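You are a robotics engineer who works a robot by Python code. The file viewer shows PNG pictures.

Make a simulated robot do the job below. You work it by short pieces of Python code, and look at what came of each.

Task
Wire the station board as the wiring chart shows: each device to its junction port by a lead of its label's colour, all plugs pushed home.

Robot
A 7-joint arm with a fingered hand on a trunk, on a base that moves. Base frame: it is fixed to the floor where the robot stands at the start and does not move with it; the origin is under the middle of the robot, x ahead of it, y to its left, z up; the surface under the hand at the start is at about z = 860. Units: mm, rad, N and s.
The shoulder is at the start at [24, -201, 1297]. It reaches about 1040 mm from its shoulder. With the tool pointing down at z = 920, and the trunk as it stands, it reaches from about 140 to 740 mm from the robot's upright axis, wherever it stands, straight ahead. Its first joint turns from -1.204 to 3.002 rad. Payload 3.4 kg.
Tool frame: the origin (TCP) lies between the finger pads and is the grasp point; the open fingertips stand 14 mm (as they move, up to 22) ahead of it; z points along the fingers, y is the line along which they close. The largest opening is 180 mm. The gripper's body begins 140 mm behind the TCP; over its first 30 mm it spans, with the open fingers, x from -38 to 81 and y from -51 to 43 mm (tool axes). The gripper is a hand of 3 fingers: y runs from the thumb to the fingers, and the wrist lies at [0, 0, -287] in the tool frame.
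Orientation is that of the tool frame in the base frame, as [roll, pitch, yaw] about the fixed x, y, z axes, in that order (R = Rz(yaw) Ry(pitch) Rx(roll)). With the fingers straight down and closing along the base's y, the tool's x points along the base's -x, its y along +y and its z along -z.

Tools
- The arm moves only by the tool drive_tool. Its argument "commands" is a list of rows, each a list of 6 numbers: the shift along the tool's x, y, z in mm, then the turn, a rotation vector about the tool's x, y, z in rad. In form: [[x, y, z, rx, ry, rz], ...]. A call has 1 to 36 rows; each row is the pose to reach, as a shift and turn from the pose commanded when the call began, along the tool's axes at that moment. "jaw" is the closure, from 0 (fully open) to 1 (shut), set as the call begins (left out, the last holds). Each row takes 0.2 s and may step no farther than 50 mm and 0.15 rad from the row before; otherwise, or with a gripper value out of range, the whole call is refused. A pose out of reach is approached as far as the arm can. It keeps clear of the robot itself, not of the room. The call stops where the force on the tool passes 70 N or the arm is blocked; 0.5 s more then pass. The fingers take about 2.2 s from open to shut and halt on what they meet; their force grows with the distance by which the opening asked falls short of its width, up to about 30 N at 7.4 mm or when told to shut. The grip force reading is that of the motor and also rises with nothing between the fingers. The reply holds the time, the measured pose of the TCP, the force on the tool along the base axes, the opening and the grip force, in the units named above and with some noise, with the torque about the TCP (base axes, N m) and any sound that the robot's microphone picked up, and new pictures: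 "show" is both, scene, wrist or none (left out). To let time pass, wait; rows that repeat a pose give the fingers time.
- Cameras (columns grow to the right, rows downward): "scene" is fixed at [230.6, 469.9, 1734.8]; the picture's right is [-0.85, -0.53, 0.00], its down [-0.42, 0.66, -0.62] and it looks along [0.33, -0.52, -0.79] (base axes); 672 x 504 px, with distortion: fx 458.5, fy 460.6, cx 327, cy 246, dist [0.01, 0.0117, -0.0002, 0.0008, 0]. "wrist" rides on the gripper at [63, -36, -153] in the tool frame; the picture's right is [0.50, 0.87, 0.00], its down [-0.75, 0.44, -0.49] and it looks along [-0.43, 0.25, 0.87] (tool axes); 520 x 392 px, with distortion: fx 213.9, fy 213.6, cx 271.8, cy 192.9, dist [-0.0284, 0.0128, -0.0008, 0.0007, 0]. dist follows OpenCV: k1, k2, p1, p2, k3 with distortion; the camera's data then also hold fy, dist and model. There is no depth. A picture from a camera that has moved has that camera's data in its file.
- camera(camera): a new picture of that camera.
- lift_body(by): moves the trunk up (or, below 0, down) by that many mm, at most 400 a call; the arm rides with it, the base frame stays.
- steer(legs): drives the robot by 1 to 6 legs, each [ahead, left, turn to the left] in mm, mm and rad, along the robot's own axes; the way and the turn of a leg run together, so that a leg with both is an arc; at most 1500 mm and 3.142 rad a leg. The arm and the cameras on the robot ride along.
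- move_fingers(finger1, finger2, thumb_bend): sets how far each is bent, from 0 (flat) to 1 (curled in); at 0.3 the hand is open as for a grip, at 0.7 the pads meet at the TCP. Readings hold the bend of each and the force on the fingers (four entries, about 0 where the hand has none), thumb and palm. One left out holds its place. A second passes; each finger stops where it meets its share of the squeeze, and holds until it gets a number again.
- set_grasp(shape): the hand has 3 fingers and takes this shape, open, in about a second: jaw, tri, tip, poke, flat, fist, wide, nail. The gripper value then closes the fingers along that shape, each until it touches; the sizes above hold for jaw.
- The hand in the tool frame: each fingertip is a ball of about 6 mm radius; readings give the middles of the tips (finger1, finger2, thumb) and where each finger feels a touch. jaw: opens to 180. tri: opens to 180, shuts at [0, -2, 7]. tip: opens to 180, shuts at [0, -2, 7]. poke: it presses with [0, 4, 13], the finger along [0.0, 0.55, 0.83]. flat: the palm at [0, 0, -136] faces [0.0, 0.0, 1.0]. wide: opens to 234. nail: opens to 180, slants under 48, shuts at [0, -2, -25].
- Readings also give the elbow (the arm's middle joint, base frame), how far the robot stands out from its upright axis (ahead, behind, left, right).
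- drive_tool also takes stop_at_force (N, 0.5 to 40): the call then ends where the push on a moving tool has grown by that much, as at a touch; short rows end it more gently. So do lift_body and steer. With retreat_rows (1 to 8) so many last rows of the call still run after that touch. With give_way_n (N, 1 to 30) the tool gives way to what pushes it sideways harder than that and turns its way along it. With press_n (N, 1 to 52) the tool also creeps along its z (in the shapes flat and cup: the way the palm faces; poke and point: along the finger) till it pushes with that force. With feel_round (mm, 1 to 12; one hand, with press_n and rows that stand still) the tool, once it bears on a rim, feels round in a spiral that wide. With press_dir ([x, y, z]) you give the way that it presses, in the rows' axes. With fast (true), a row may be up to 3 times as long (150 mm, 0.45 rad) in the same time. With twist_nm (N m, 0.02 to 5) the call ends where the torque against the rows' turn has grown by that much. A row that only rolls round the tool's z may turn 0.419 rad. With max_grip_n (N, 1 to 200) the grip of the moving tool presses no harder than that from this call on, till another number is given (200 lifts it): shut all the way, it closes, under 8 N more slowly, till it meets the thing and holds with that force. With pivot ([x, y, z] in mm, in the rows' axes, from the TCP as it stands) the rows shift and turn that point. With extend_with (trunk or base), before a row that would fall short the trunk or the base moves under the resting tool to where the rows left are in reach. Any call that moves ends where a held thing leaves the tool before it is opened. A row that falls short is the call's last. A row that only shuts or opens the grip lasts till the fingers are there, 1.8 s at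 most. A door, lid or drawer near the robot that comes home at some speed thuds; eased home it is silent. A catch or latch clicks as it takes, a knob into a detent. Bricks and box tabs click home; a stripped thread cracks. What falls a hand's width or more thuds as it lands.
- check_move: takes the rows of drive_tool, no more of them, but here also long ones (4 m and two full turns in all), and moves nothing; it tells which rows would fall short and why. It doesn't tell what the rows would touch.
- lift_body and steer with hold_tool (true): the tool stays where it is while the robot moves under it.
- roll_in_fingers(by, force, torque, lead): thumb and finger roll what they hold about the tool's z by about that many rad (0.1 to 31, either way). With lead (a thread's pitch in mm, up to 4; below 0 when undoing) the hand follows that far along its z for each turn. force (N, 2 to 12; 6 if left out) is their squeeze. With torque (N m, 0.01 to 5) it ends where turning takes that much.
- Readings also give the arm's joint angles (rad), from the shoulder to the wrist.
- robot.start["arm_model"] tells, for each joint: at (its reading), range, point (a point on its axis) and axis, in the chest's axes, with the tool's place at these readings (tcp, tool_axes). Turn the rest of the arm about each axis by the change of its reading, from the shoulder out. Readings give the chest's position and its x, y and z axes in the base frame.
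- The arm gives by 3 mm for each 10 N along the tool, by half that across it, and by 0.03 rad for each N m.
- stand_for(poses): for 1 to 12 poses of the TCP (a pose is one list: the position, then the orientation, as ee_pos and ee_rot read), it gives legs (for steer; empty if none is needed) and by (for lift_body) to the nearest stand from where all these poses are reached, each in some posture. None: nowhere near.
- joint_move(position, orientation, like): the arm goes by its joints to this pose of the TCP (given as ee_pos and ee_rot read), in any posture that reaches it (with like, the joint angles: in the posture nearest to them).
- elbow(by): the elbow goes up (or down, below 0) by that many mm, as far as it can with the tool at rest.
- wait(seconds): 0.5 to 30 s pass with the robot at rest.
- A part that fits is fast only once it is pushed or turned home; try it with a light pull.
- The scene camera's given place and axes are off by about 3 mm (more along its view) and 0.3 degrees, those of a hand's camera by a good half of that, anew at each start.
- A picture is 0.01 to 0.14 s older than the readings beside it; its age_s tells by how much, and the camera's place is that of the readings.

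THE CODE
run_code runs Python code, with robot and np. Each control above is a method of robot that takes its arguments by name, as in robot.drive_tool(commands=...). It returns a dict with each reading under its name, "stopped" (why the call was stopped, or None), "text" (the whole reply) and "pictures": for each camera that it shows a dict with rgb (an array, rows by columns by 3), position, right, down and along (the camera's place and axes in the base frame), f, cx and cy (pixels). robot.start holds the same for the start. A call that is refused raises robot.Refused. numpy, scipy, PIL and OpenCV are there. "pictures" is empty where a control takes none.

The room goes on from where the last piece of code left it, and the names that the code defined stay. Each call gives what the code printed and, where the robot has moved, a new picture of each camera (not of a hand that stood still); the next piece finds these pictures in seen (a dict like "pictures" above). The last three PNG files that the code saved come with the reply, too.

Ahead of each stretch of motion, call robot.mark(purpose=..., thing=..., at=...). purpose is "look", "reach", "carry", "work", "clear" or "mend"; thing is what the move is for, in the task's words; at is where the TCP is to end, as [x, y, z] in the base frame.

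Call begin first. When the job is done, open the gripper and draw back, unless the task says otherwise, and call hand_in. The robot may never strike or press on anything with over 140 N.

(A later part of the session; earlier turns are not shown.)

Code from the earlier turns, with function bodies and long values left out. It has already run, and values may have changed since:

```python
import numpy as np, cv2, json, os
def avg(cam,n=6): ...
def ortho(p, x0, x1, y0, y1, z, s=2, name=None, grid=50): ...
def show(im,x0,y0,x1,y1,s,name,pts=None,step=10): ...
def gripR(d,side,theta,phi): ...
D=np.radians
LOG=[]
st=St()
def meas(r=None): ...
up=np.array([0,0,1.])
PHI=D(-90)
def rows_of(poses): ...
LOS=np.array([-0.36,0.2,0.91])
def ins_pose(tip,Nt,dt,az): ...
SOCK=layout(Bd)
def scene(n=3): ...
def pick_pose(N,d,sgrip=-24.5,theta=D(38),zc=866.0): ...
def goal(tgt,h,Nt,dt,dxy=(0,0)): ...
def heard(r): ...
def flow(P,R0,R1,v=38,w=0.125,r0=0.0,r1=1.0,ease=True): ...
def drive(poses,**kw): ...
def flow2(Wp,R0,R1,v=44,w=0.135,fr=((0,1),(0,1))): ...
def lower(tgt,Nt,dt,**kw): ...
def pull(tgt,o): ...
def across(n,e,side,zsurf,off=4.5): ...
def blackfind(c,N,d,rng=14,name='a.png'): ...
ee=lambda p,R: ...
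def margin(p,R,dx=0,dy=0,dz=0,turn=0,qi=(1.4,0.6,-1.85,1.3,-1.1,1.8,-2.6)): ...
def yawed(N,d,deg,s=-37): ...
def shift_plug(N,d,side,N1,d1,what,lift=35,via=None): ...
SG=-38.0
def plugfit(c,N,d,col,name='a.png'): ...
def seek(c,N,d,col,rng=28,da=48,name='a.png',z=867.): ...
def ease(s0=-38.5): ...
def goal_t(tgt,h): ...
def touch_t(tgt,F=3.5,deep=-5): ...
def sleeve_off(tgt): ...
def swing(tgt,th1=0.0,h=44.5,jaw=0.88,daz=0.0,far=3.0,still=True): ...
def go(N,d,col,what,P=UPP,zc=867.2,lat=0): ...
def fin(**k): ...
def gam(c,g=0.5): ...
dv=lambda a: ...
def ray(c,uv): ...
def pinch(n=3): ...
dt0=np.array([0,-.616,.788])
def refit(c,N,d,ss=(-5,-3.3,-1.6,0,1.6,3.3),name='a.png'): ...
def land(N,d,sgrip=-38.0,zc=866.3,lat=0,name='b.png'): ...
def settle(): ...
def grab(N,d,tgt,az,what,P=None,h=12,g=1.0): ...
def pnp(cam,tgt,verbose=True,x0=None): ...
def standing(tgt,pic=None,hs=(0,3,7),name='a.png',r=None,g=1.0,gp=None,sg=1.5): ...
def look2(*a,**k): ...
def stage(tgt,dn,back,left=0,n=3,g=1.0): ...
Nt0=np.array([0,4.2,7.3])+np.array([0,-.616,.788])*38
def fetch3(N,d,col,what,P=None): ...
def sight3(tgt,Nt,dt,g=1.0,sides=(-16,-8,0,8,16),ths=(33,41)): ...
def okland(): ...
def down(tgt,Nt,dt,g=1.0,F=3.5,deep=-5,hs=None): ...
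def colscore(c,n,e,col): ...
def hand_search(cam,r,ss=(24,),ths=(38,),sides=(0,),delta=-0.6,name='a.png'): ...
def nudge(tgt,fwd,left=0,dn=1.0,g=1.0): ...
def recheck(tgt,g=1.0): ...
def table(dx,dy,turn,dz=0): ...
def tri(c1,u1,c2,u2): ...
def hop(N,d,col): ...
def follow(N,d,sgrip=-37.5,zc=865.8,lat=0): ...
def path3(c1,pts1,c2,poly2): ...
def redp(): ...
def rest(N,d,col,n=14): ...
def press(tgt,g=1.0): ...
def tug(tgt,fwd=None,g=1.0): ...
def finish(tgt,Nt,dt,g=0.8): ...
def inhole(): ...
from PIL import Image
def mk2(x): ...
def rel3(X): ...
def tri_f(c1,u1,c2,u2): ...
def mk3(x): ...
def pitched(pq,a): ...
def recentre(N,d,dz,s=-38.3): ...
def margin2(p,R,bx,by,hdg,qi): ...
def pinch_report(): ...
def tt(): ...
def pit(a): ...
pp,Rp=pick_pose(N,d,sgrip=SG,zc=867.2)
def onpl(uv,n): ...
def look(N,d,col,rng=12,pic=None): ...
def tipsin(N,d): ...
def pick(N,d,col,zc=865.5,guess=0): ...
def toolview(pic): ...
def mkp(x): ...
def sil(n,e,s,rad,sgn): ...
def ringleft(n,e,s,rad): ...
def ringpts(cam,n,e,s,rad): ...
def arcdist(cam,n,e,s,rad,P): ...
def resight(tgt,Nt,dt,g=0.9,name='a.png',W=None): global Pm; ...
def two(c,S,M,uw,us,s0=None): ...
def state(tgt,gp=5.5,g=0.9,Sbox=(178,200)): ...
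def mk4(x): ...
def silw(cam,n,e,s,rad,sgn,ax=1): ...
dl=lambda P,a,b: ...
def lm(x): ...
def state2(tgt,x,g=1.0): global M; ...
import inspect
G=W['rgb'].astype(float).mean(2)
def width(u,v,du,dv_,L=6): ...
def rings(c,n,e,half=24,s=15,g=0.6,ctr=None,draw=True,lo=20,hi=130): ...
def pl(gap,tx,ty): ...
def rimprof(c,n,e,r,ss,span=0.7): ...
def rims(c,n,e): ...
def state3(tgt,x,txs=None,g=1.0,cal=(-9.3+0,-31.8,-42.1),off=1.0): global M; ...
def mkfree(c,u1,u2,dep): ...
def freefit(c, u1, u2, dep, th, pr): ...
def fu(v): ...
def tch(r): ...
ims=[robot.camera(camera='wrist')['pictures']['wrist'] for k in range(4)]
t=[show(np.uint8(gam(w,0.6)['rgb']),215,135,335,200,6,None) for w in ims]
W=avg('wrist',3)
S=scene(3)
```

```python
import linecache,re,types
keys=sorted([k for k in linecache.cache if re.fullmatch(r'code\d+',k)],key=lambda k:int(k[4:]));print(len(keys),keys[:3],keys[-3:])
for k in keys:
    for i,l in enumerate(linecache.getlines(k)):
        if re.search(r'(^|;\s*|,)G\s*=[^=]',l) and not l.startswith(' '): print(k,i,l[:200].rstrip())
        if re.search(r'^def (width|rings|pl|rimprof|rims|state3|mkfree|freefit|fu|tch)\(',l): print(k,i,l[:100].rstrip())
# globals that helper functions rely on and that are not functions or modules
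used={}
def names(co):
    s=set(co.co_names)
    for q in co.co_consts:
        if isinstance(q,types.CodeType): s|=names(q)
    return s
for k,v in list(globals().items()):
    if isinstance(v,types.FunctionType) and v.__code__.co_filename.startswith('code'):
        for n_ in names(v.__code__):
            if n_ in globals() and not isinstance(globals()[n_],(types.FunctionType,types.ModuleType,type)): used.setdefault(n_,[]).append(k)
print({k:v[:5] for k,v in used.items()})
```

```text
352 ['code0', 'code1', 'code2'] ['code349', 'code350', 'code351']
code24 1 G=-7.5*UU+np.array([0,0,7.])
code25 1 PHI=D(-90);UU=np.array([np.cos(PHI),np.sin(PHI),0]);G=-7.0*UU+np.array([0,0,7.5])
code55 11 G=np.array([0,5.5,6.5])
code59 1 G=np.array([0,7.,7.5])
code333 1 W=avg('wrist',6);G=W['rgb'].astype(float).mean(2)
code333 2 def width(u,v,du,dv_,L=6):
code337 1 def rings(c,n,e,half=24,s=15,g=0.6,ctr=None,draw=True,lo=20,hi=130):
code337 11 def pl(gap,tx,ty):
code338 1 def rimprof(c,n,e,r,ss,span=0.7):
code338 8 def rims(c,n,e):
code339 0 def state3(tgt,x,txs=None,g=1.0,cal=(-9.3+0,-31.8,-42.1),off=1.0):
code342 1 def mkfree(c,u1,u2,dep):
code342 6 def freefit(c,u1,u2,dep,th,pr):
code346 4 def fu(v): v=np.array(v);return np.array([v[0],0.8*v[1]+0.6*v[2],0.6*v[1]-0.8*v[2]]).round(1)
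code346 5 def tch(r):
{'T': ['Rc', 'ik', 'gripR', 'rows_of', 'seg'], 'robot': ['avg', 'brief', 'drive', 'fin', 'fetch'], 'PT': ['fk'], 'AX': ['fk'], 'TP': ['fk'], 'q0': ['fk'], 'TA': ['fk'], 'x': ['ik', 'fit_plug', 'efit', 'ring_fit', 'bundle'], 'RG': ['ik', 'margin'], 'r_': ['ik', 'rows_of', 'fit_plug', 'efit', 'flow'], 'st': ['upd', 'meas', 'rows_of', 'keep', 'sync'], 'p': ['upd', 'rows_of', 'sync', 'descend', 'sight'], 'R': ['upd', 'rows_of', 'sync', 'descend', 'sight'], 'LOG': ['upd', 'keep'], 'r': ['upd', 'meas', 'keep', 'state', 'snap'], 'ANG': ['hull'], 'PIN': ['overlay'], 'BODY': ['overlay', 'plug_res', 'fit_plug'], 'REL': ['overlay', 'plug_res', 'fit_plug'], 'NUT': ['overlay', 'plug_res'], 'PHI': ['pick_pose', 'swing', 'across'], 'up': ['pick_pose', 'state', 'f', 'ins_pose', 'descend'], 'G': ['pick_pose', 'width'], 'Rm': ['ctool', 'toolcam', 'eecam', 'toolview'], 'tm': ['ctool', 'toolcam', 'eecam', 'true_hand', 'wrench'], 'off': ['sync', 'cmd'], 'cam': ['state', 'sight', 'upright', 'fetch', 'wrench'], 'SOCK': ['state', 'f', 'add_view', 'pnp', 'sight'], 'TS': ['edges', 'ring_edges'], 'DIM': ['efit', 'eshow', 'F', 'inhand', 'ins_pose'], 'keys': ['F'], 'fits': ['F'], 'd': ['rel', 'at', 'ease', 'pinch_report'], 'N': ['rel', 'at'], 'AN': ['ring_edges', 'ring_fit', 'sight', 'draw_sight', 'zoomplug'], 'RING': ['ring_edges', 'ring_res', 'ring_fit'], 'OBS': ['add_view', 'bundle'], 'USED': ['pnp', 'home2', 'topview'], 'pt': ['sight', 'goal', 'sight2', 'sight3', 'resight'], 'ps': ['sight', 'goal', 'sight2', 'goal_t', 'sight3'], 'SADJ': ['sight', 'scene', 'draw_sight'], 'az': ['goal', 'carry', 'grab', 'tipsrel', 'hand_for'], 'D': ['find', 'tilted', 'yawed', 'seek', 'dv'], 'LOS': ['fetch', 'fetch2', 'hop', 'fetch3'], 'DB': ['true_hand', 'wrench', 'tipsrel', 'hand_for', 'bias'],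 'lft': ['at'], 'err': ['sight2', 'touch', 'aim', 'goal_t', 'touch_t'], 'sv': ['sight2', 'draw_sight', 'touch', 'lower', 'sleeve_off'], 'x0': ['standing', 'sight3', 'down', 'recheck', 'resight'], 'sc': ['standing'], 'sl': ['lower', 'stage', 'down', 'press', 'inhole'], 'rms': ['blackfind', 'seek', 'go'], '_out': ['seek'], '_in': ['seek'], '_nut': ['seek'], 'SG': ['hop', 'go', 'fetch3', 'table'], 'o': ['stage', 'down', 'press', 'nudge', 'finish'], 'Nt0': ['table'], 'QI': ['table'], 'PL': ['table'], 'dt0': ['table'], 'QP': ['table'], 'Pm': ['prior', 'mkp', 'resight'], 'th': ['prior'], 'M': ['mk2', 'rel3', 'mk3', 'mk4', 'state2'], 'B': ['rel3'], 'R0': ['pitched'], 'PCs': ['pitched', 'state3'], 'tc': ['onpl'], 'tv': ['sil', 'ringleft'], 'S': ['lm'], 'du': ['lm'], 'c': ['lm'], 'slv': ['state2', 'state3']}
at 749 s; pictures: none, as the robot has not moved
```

```python
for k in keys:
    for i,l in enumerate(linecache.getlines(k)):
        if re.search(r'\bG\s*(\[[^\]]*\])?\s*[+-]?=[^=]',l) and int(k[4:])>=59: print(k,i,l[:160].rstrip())
G=np.array([0,7.,7.5])
for x_,y_ in ((500,100),(540,80),(580,60),(620,60),(560,0),(600,-50)):
  for yaw in (-25,0,25):
    pp,Rp=pick_pose(np.array([x_,y_,867.]),dv(yaw),sgrip=-38.6,zc=865.5);print(x_,y_,yaw,margin(pp,Rp)[:3],end=' | ')
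  print()
print(Rp.round(2))
for az in (-50,-40,-30,-20,-11,0,10,20,30):
    p,R=ins_pose(SOCK['Y1'],Nt0,dt0,D(az));print('Y1',az,margin(p,R))
for az in (0,10,24,35):
    p,R=ins_pose(SOCK['X10'],Nt0,dt0,D(az));print('X10',az,margin(p,R))
S=scene(3);Image.fromarray(ortho(S,400,950,-100,420,866,s=2)).save('a.png')
```

```text
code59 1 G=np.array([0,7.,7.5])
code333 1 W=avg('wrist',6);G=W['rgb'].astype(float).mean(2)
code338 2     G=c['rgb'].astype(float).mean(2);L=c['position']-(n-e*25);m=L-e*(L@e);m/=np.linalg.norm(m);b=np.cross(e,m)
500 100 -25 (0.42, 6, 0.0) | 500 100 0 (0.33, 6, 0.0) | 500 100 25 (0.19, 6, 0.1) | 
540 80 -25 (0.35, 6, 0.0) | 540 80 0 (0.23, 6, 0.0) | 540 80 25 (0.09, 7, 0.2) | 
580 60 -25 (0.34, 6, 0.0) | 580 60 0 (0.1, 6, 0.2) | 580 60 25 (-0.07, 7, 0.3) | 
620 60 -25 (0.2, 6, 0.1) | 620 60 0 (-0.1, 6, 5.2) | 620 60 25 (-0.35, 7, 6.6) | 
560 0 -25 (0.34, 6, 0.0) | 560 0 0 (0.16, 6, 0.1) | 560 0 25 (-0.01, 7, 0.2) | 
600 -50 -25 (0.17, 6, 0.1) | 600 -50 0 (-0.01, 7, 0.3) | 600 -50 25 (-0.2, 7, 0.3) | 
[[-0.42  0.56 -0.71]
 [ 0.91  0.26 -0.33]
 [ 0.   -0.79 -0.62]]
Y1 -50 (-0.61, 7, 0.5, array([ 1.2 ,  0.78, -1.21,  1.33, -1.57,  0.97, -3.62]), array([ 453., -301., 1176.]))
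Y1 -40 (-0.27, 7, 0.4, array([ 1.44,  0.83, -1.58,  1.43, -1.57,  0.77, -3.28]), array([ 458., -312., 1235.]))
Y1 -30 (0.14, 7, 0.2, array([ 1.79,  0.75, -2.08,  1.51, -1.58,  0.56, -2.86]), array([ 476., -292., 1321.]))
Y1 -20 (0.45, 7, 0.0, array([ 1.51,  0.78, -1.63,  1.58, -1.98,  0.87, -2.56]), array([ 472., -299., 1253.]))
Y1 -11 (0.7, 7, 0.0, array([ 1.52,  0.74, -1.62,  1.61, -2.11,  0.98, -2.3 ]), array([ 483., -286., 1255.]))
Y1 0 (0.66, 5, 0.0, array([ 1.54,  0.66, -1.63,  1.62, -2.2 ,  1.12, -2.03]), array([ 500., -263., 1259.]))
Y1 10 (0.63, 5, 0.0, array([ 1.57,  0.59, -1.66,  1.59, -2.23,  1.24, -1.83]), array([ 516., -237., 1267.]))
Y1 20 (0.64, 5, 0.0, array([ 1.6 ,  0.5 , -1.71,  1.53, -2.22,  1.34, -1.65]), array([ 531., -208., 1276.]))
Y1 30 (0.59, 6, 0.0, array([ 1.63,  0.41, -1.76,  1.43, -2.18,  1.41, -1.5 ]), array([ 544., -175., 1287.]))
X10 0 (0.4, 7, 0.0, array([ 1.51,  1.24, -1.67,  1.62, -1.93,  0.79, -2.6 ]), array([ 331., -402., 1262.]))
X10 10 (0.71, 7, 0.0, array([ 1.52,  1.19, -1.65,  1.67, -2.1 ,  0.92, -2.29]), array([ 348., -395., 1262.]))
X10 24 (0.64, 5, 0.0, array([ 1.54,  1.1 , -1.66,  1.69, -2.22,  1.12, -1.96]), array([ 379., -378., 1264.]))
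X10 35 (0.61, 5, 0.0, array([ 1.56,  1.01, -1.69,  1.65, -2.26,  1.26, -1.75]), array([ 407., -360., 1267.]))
at 749 s; pictures: a.png
```

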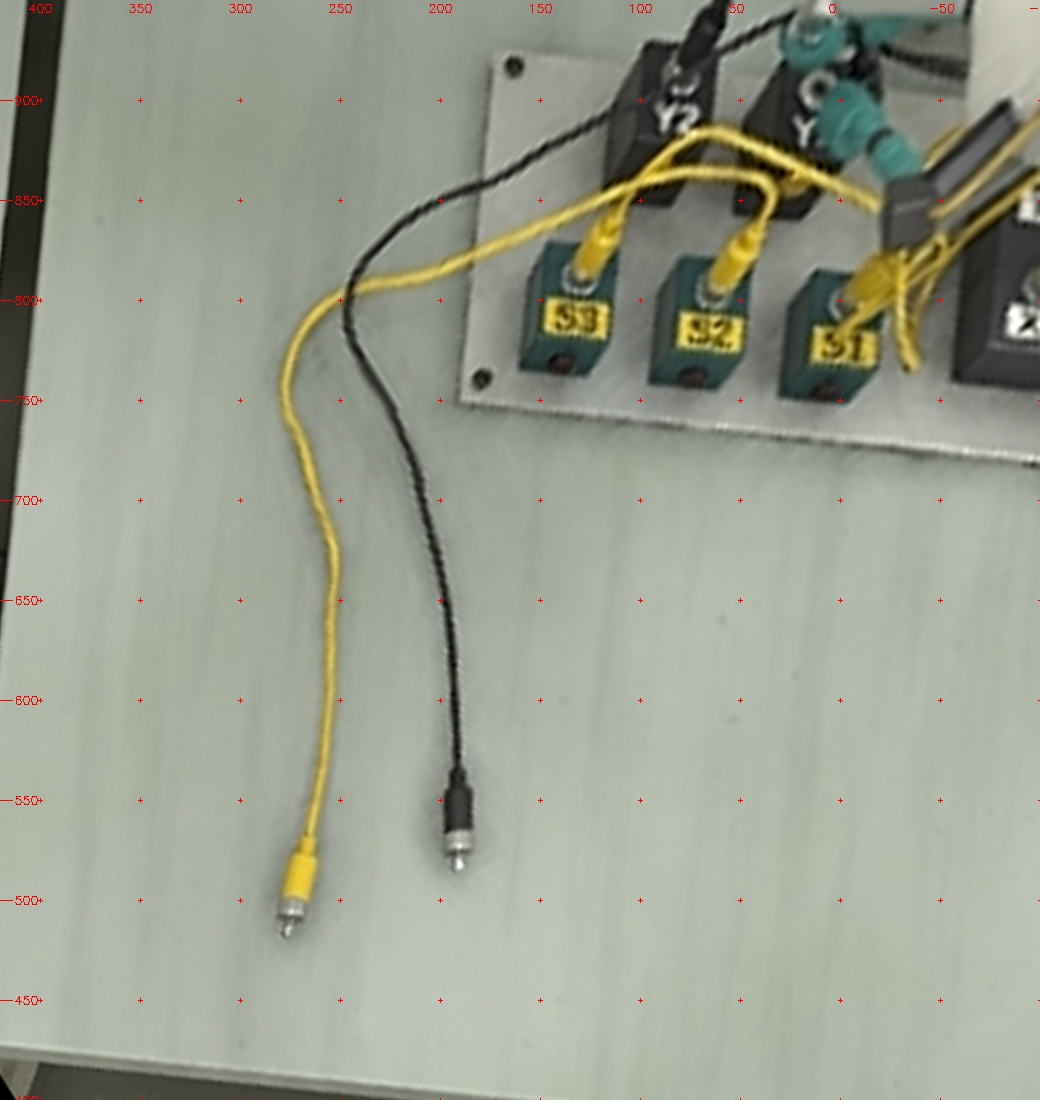

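```python
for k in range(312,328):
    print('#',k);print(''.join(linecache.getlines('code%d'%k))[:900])
for r_ in LOG[-32:-12]: print(r_['time'],r_['ee_pos'],r_['force'],r_['finger forces'][:2],r_['fingertips'][:2])
Image.fromarray(show(np.uint8(gam(scene(6),0.8)['rgb']),135,280,195,345,14,None)).save('a.png')
```

```text
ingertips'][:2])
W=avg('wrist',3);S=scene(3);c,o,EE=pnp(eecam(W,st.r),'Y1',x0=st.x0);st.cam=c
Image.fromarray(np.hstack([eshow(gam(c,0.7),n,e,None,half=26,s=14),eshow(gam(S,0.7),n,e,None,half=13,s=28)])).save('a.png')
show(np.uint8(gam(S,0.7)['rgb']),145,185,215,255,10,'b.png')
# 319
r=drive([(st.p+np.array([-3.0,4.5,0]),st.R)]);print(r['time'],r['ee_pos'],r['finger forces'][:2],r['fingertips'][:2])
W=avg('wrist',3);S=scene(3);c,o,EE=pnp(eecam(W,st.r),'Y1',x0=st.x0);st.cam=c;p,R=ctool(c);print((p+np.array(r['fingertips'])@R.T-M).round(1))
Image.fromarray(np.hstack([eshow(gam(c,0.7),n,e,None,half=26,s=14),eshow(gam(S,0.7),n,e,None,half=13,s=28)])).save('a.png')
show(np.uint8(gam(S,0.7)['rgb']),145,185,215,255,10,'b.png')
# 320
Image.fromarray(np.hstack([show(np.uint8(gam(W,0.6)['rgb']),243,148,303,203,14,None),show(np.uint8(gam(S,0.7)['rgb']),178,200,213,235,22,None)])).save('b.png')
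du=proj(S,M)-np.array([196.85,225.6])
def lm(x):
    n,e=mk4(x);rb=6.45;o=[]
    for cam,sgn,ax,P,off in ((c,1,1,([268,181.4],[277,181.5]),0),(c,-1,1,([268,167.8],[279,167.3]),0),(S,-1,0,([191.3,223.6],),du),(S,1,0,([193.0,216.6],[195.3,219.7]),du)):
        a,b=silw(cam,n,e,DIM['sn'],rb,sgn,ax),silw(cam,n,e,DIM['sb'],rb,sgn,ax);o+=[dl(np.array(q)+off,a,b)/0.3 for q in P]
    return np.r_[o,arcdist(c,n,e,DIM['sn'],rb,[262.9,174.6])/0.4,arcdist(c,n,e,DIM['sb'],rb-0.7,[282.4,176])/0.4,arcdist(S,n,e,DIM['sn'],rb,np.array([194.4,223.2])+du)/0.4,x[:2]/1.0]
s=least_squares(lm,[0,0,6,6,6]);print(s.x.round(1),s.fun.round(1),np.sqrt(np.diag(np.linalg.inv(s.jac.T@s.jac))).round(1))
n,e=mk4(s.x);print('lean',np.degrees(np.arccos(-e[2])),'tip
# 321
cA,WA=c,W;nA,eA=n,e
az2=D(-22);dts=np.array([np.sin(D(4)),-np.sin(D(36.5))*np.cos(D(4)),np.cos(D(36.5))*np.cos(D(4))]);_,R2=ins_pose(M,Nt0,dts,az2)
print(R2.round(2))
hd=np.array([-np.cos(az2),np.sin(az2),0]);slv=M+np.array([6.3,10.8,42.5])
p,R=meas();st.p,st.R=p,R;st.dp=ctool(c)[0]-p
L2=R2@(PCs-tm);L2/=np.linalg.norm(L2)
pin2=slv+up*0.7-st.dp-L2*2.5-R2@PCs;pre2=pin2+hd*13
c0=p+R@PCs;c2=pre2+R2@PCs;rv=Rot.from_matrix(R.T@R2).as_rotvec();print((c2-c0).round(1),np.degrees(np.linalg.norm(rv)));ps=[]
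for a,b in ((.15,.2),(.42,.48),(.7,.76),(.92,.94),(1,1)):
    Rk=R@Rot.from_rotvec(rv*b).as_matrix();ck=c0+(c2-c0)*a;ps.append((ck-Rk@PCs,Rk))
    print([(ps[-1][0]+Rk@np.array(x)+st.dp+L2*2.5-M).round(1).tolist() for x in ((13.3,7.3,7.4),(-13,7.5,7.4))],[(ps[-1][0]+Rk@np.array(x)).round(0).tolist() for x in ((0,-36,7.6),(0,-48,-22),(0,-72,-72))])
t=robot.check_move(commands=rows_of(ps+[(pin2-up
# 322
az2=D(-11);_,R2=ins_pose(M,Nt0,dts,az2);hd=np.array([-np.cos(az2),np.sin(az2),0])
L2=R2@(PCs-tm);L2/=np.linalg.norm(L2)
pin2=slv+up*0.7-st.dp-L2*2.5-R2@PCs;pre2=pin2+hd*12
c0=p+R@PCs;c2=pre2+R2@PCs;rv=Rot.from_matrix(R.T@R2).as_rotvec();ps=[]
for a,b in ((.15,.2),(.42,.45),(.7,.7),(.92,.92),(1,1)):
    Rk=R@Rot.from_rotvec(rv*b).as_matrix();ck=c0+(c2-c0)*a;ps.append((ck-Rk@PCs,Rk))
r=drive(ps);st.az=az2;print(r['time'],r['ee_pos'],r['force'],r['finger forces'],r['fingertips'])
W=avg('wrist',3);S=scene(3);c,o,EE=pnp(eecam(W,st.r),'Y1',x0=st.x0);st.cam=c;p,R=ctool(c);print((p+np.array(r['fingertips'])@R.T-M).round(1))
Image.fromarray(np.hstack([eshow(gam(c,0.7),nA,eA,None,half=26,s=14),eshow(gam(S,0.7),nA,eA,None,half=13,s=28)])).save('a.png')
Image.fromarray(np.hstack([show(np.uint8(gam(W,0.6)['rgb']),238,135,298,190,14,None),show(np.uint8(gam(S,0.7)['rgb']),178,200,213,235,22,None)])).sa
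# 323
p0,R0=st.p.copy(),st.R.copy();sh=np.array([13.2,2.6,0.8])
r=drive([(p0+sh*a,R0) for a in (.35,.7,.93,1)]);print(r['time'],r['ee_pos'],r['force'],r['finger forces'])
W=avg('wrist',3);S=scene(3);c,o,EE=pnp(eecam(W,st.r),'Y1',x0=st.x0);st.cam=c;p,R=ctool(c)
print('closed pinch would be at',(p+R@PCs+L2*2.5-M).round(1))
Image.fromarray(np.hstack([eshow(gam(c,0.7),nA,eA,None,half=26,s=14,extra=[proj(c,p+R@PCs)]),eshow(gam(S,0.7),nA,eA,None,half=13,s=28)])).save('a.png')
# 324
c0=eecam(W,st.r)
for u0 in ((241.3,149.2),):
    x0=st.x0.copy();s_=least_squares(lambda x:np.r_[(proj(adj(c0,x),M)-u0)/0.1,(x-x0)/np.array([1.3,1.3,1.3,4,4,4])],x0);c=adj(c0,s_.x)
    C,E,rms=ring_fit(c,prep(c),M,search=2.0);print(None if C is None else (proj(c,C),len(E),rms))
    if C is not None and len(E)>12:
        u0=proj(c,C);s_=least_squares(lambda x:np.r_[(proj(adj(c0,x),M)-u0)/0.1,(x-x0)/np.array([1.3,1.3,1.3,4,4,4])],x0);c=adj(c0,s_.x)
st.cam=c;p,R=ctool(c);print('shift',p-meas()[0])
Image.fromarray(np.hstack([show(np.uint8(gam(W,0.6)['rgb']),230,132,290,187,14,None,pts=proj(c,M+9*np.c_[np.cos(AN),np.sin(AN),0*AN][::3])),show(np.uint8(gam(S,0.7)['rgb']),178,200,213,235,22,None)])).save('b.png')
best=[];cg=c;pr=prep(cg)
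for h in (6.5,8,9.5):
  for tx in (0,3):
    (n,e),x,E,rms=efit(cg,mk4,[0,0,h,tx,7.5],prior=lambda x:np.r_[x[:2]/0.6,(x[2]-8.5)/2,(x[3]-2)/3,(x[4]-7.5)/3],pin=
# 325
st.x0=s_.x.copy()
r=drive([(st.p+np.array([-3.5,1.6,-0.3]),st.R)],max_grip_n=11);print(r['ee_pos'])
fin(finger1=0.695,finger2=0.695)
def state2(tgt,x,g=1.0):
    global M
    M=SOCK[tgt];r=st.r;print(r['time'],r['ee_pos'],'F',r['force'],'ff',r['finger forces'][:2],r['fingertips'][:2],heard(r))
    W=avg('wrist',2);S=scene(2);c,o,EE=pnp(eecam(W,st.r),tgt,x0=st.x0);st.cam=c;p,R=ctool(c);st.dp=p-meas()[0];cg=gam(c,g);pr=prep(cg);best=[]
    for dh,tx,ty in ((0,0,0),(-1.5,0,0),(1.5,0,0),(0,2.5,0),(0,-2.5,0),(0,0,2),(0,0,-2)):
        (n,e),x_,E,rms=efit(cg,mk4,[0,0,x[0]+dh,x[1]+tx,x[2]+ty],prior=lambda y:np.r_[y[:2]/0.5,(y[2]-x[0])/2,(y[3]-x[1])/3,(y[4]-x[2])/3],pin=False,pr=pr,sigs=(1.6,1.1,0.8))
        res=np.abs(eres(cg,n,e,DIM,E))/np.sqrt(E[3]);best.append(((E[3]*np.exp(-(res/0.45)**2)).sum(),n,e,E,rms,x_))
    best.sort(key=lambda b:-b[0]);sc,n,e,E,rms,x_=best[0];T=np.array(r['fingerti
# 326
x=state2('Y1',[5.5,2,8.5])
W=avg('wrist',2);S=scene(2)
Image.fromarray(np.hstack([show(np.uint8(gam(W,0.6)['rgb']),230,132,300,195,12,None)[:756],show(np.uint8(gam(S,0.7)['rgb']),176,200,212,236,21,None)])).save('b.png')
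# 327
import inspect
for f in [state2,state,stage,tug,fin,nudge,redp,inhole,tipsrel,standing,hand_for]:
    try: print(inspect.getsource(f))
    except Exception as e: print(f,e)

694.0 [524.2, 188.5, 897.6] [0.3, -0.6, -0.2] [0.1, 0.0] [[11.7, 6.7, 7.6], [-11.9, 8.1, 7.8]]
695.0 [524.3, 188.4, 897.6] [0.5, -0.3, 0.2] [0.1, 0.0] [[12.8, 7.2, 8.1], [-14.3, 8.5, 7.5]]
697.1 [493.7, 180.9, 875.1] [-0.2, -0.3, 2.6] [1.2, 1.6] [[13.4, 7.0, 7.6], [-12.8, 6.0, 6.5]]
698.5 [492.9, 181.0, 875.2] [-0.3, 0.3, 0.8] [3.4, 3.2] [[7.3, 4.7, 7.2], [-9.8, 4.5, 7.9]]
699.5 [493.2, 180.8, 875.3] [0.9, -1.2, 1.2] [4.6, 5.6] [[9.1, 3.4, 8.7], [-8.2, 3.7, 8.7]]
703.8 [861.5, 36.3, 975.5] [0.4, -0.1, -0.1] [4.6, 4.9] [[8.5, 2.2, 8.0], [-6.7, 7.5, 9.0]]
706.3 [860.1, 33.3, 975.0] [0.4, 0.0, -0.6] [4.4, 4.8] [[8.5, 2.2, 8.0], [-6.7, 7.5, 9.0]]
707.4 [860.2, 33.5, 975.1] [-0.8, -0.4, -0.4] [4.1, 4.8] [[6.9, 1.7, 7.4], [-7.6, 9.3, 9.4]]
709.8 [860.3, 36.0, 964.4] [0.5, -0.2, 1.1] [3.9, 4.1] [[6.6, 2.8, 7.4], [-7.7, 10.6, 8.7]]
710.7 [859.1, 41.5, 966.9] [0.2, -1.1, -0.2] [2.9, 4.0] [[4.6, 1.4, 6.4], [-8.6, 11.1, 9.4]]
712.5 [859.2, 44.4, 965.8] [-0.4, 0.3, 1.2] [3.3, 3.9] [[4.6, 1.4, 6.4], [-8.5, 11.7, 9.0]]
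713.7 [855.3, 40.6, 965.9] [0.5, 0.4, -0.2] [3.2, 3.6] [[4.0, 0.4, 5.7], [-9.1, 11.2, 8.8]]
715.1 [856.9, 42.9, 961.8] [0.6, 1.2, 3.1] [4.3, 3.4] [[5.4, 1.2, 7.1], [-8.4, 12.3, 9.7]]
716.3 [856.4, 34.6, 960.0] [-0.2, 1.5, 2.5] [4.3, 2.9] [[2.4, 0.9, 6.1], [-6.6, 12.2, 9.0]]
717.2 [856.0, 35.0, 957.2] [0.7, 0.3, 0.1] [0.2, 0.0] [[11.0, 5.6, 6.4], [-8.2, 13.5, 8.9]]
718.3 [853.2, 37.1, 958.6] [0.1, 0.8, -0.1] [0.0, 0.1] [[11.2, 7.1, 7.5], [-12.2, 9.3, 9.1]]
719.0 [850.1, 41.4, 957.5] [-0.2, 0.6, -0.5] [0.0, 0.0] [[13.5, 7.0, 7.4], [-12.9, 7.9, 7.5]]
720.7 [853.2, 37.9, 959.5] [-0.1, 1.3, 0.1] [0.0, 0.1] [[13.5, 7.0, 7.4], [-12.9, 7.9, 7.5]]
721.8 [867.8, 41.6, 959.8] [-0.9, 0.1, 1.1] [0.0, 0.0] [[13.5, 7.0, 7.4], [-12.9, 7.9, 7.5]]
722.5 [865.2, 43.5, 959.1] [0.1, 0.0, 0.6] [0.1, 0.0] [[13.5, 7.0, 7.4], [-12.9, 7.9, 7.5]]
at 749 s; pictures: a.png
```

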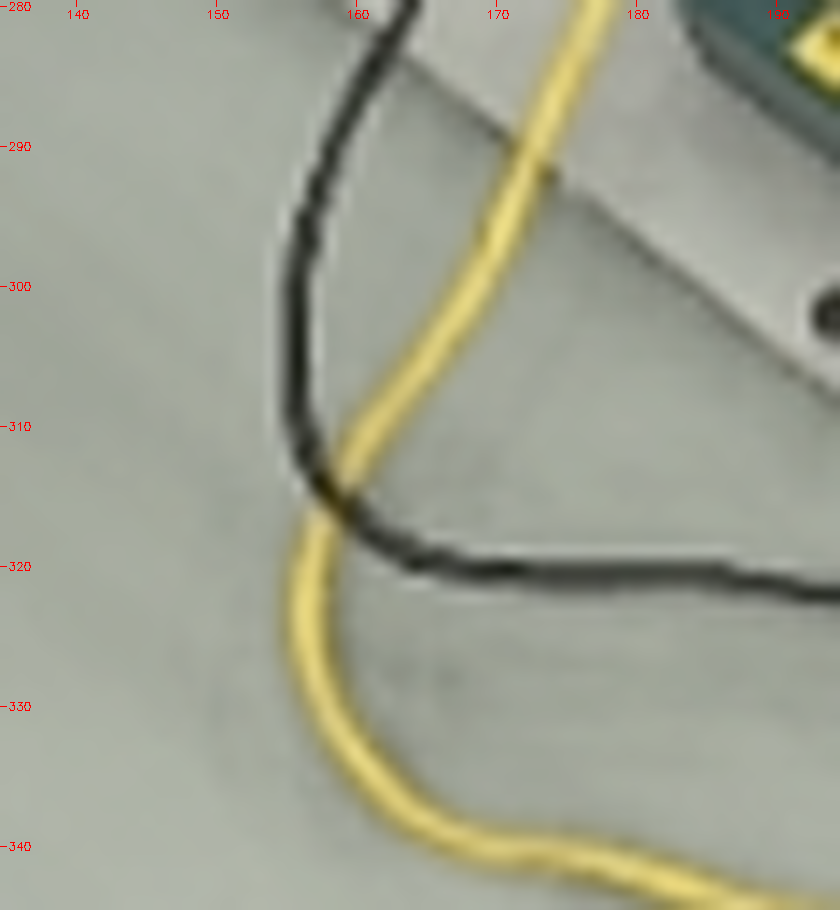

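```python
def vert(yaw):
    a=D(yaw);return np.array([[-np.sin(a),np.cos(a),0],[np.cos(a),np.sin(a),0],[0,0,-1.]]).T
R1=vert(-22);p1=np.array([562,113,905.])
st.p,st.R=meas()
ps=flow2([st.p,[851,66,1020],[800,175,1045],[700,205,1000],[615,150,940],p1],st.R,R1,v=34,w=0.12,fr=((0,.25,.92,1),(0,0,1,1)))
t=robot.check_move(commands=rows_of(ps+[(p1-up*30,R1)]))['text'];print(t,len(ps))
if 'every row is in reach' in t:
    robot.mark(purpose='mend',thing='carry the slipped black plug back to the table',at=[556.,109.,876.])
    fin(finger1=0.712,finger2=0.712)
    W=avg('wrist',1);Image.fromarray(show(np.uint8(gam(W,0.6)['rgb']),190,120,340,215,8,None)).save('a.png')
```

```text
every row is in reach
fingertips at the last pose, as now bent (base frame): [[567.0, 118.0, 868.0], [564.0, 104.0, 868.0], [545.0, 118.0, 867.0]] 18
   749.4 [0.71, 0.7, 0.65] [0.0, 0.0] [[5.0, 2.1, 6.1], [-4.6, 1.3, 6.4]] None z [955.6 955.6] Fz -0.06
at 749 s; pictures: scene, wrist, a.png
```

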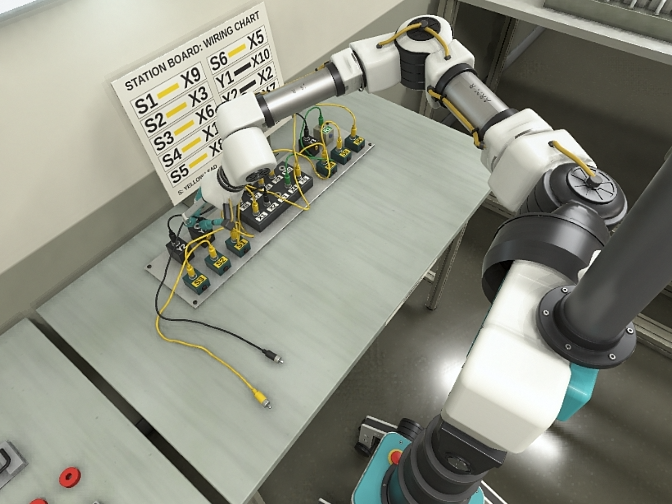

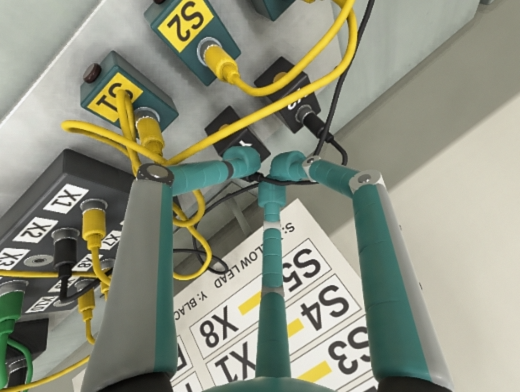

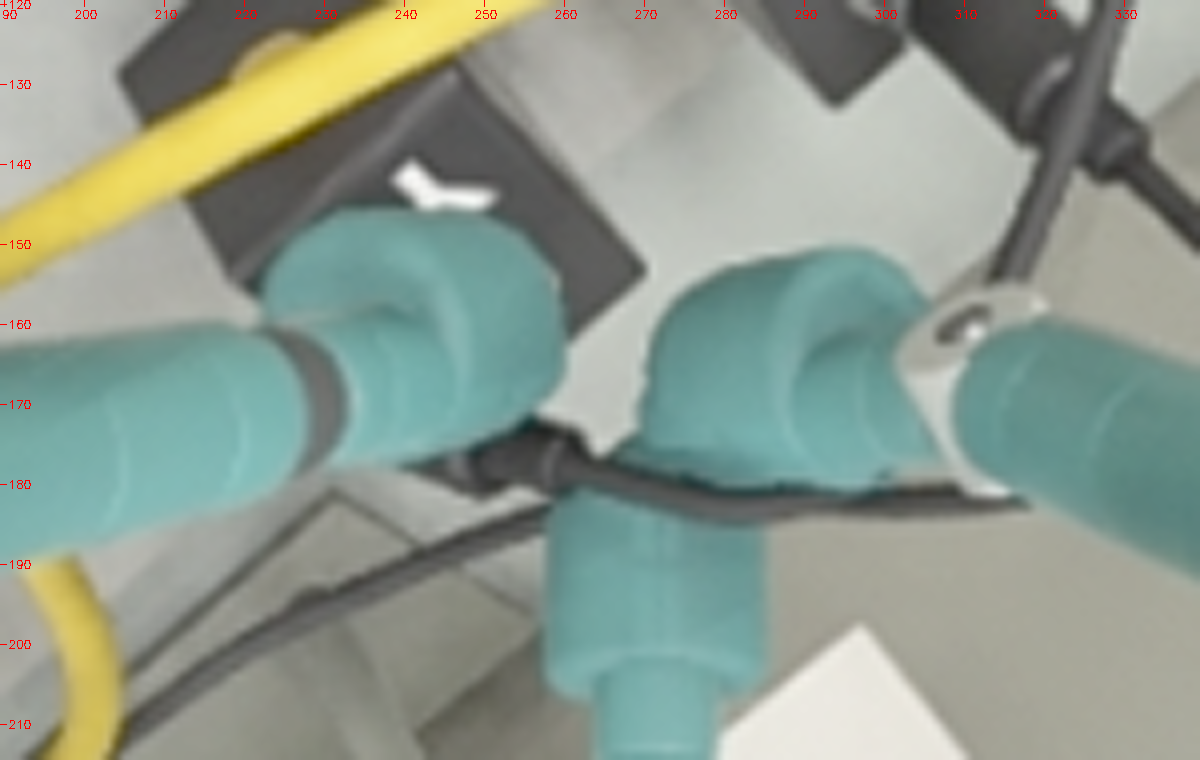

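```python
r=drive(ps,show='both');print(r['time'],r['stopped'],r['ee_pos'],r['force'],r['finger forces'],r['fingertips'],heard(r))
W=avg('wrist',1);S=scene(2)
Image.fromarray(show(np.uint8(gam(W,0.7)['rgb']),150,100,370,240,6,None)).save('a.png')
Image.fromarray(ortho(S,400,950,-100,420,866,s=2)).save('b.png')
```

```text
753.6 None [561.7, 111.2, 905.8] [0.5, 0.4, 1.3] [0.0, 0.0, 0.0, 0.0, 2.3, 0.0] [[3.9, 1.6, 5.5], [-4.9, 2.6, 7.4], [0.4, -17.9, 7.7]] []
at 755 s; pictures: scene, wrist, a.png, b.png
```

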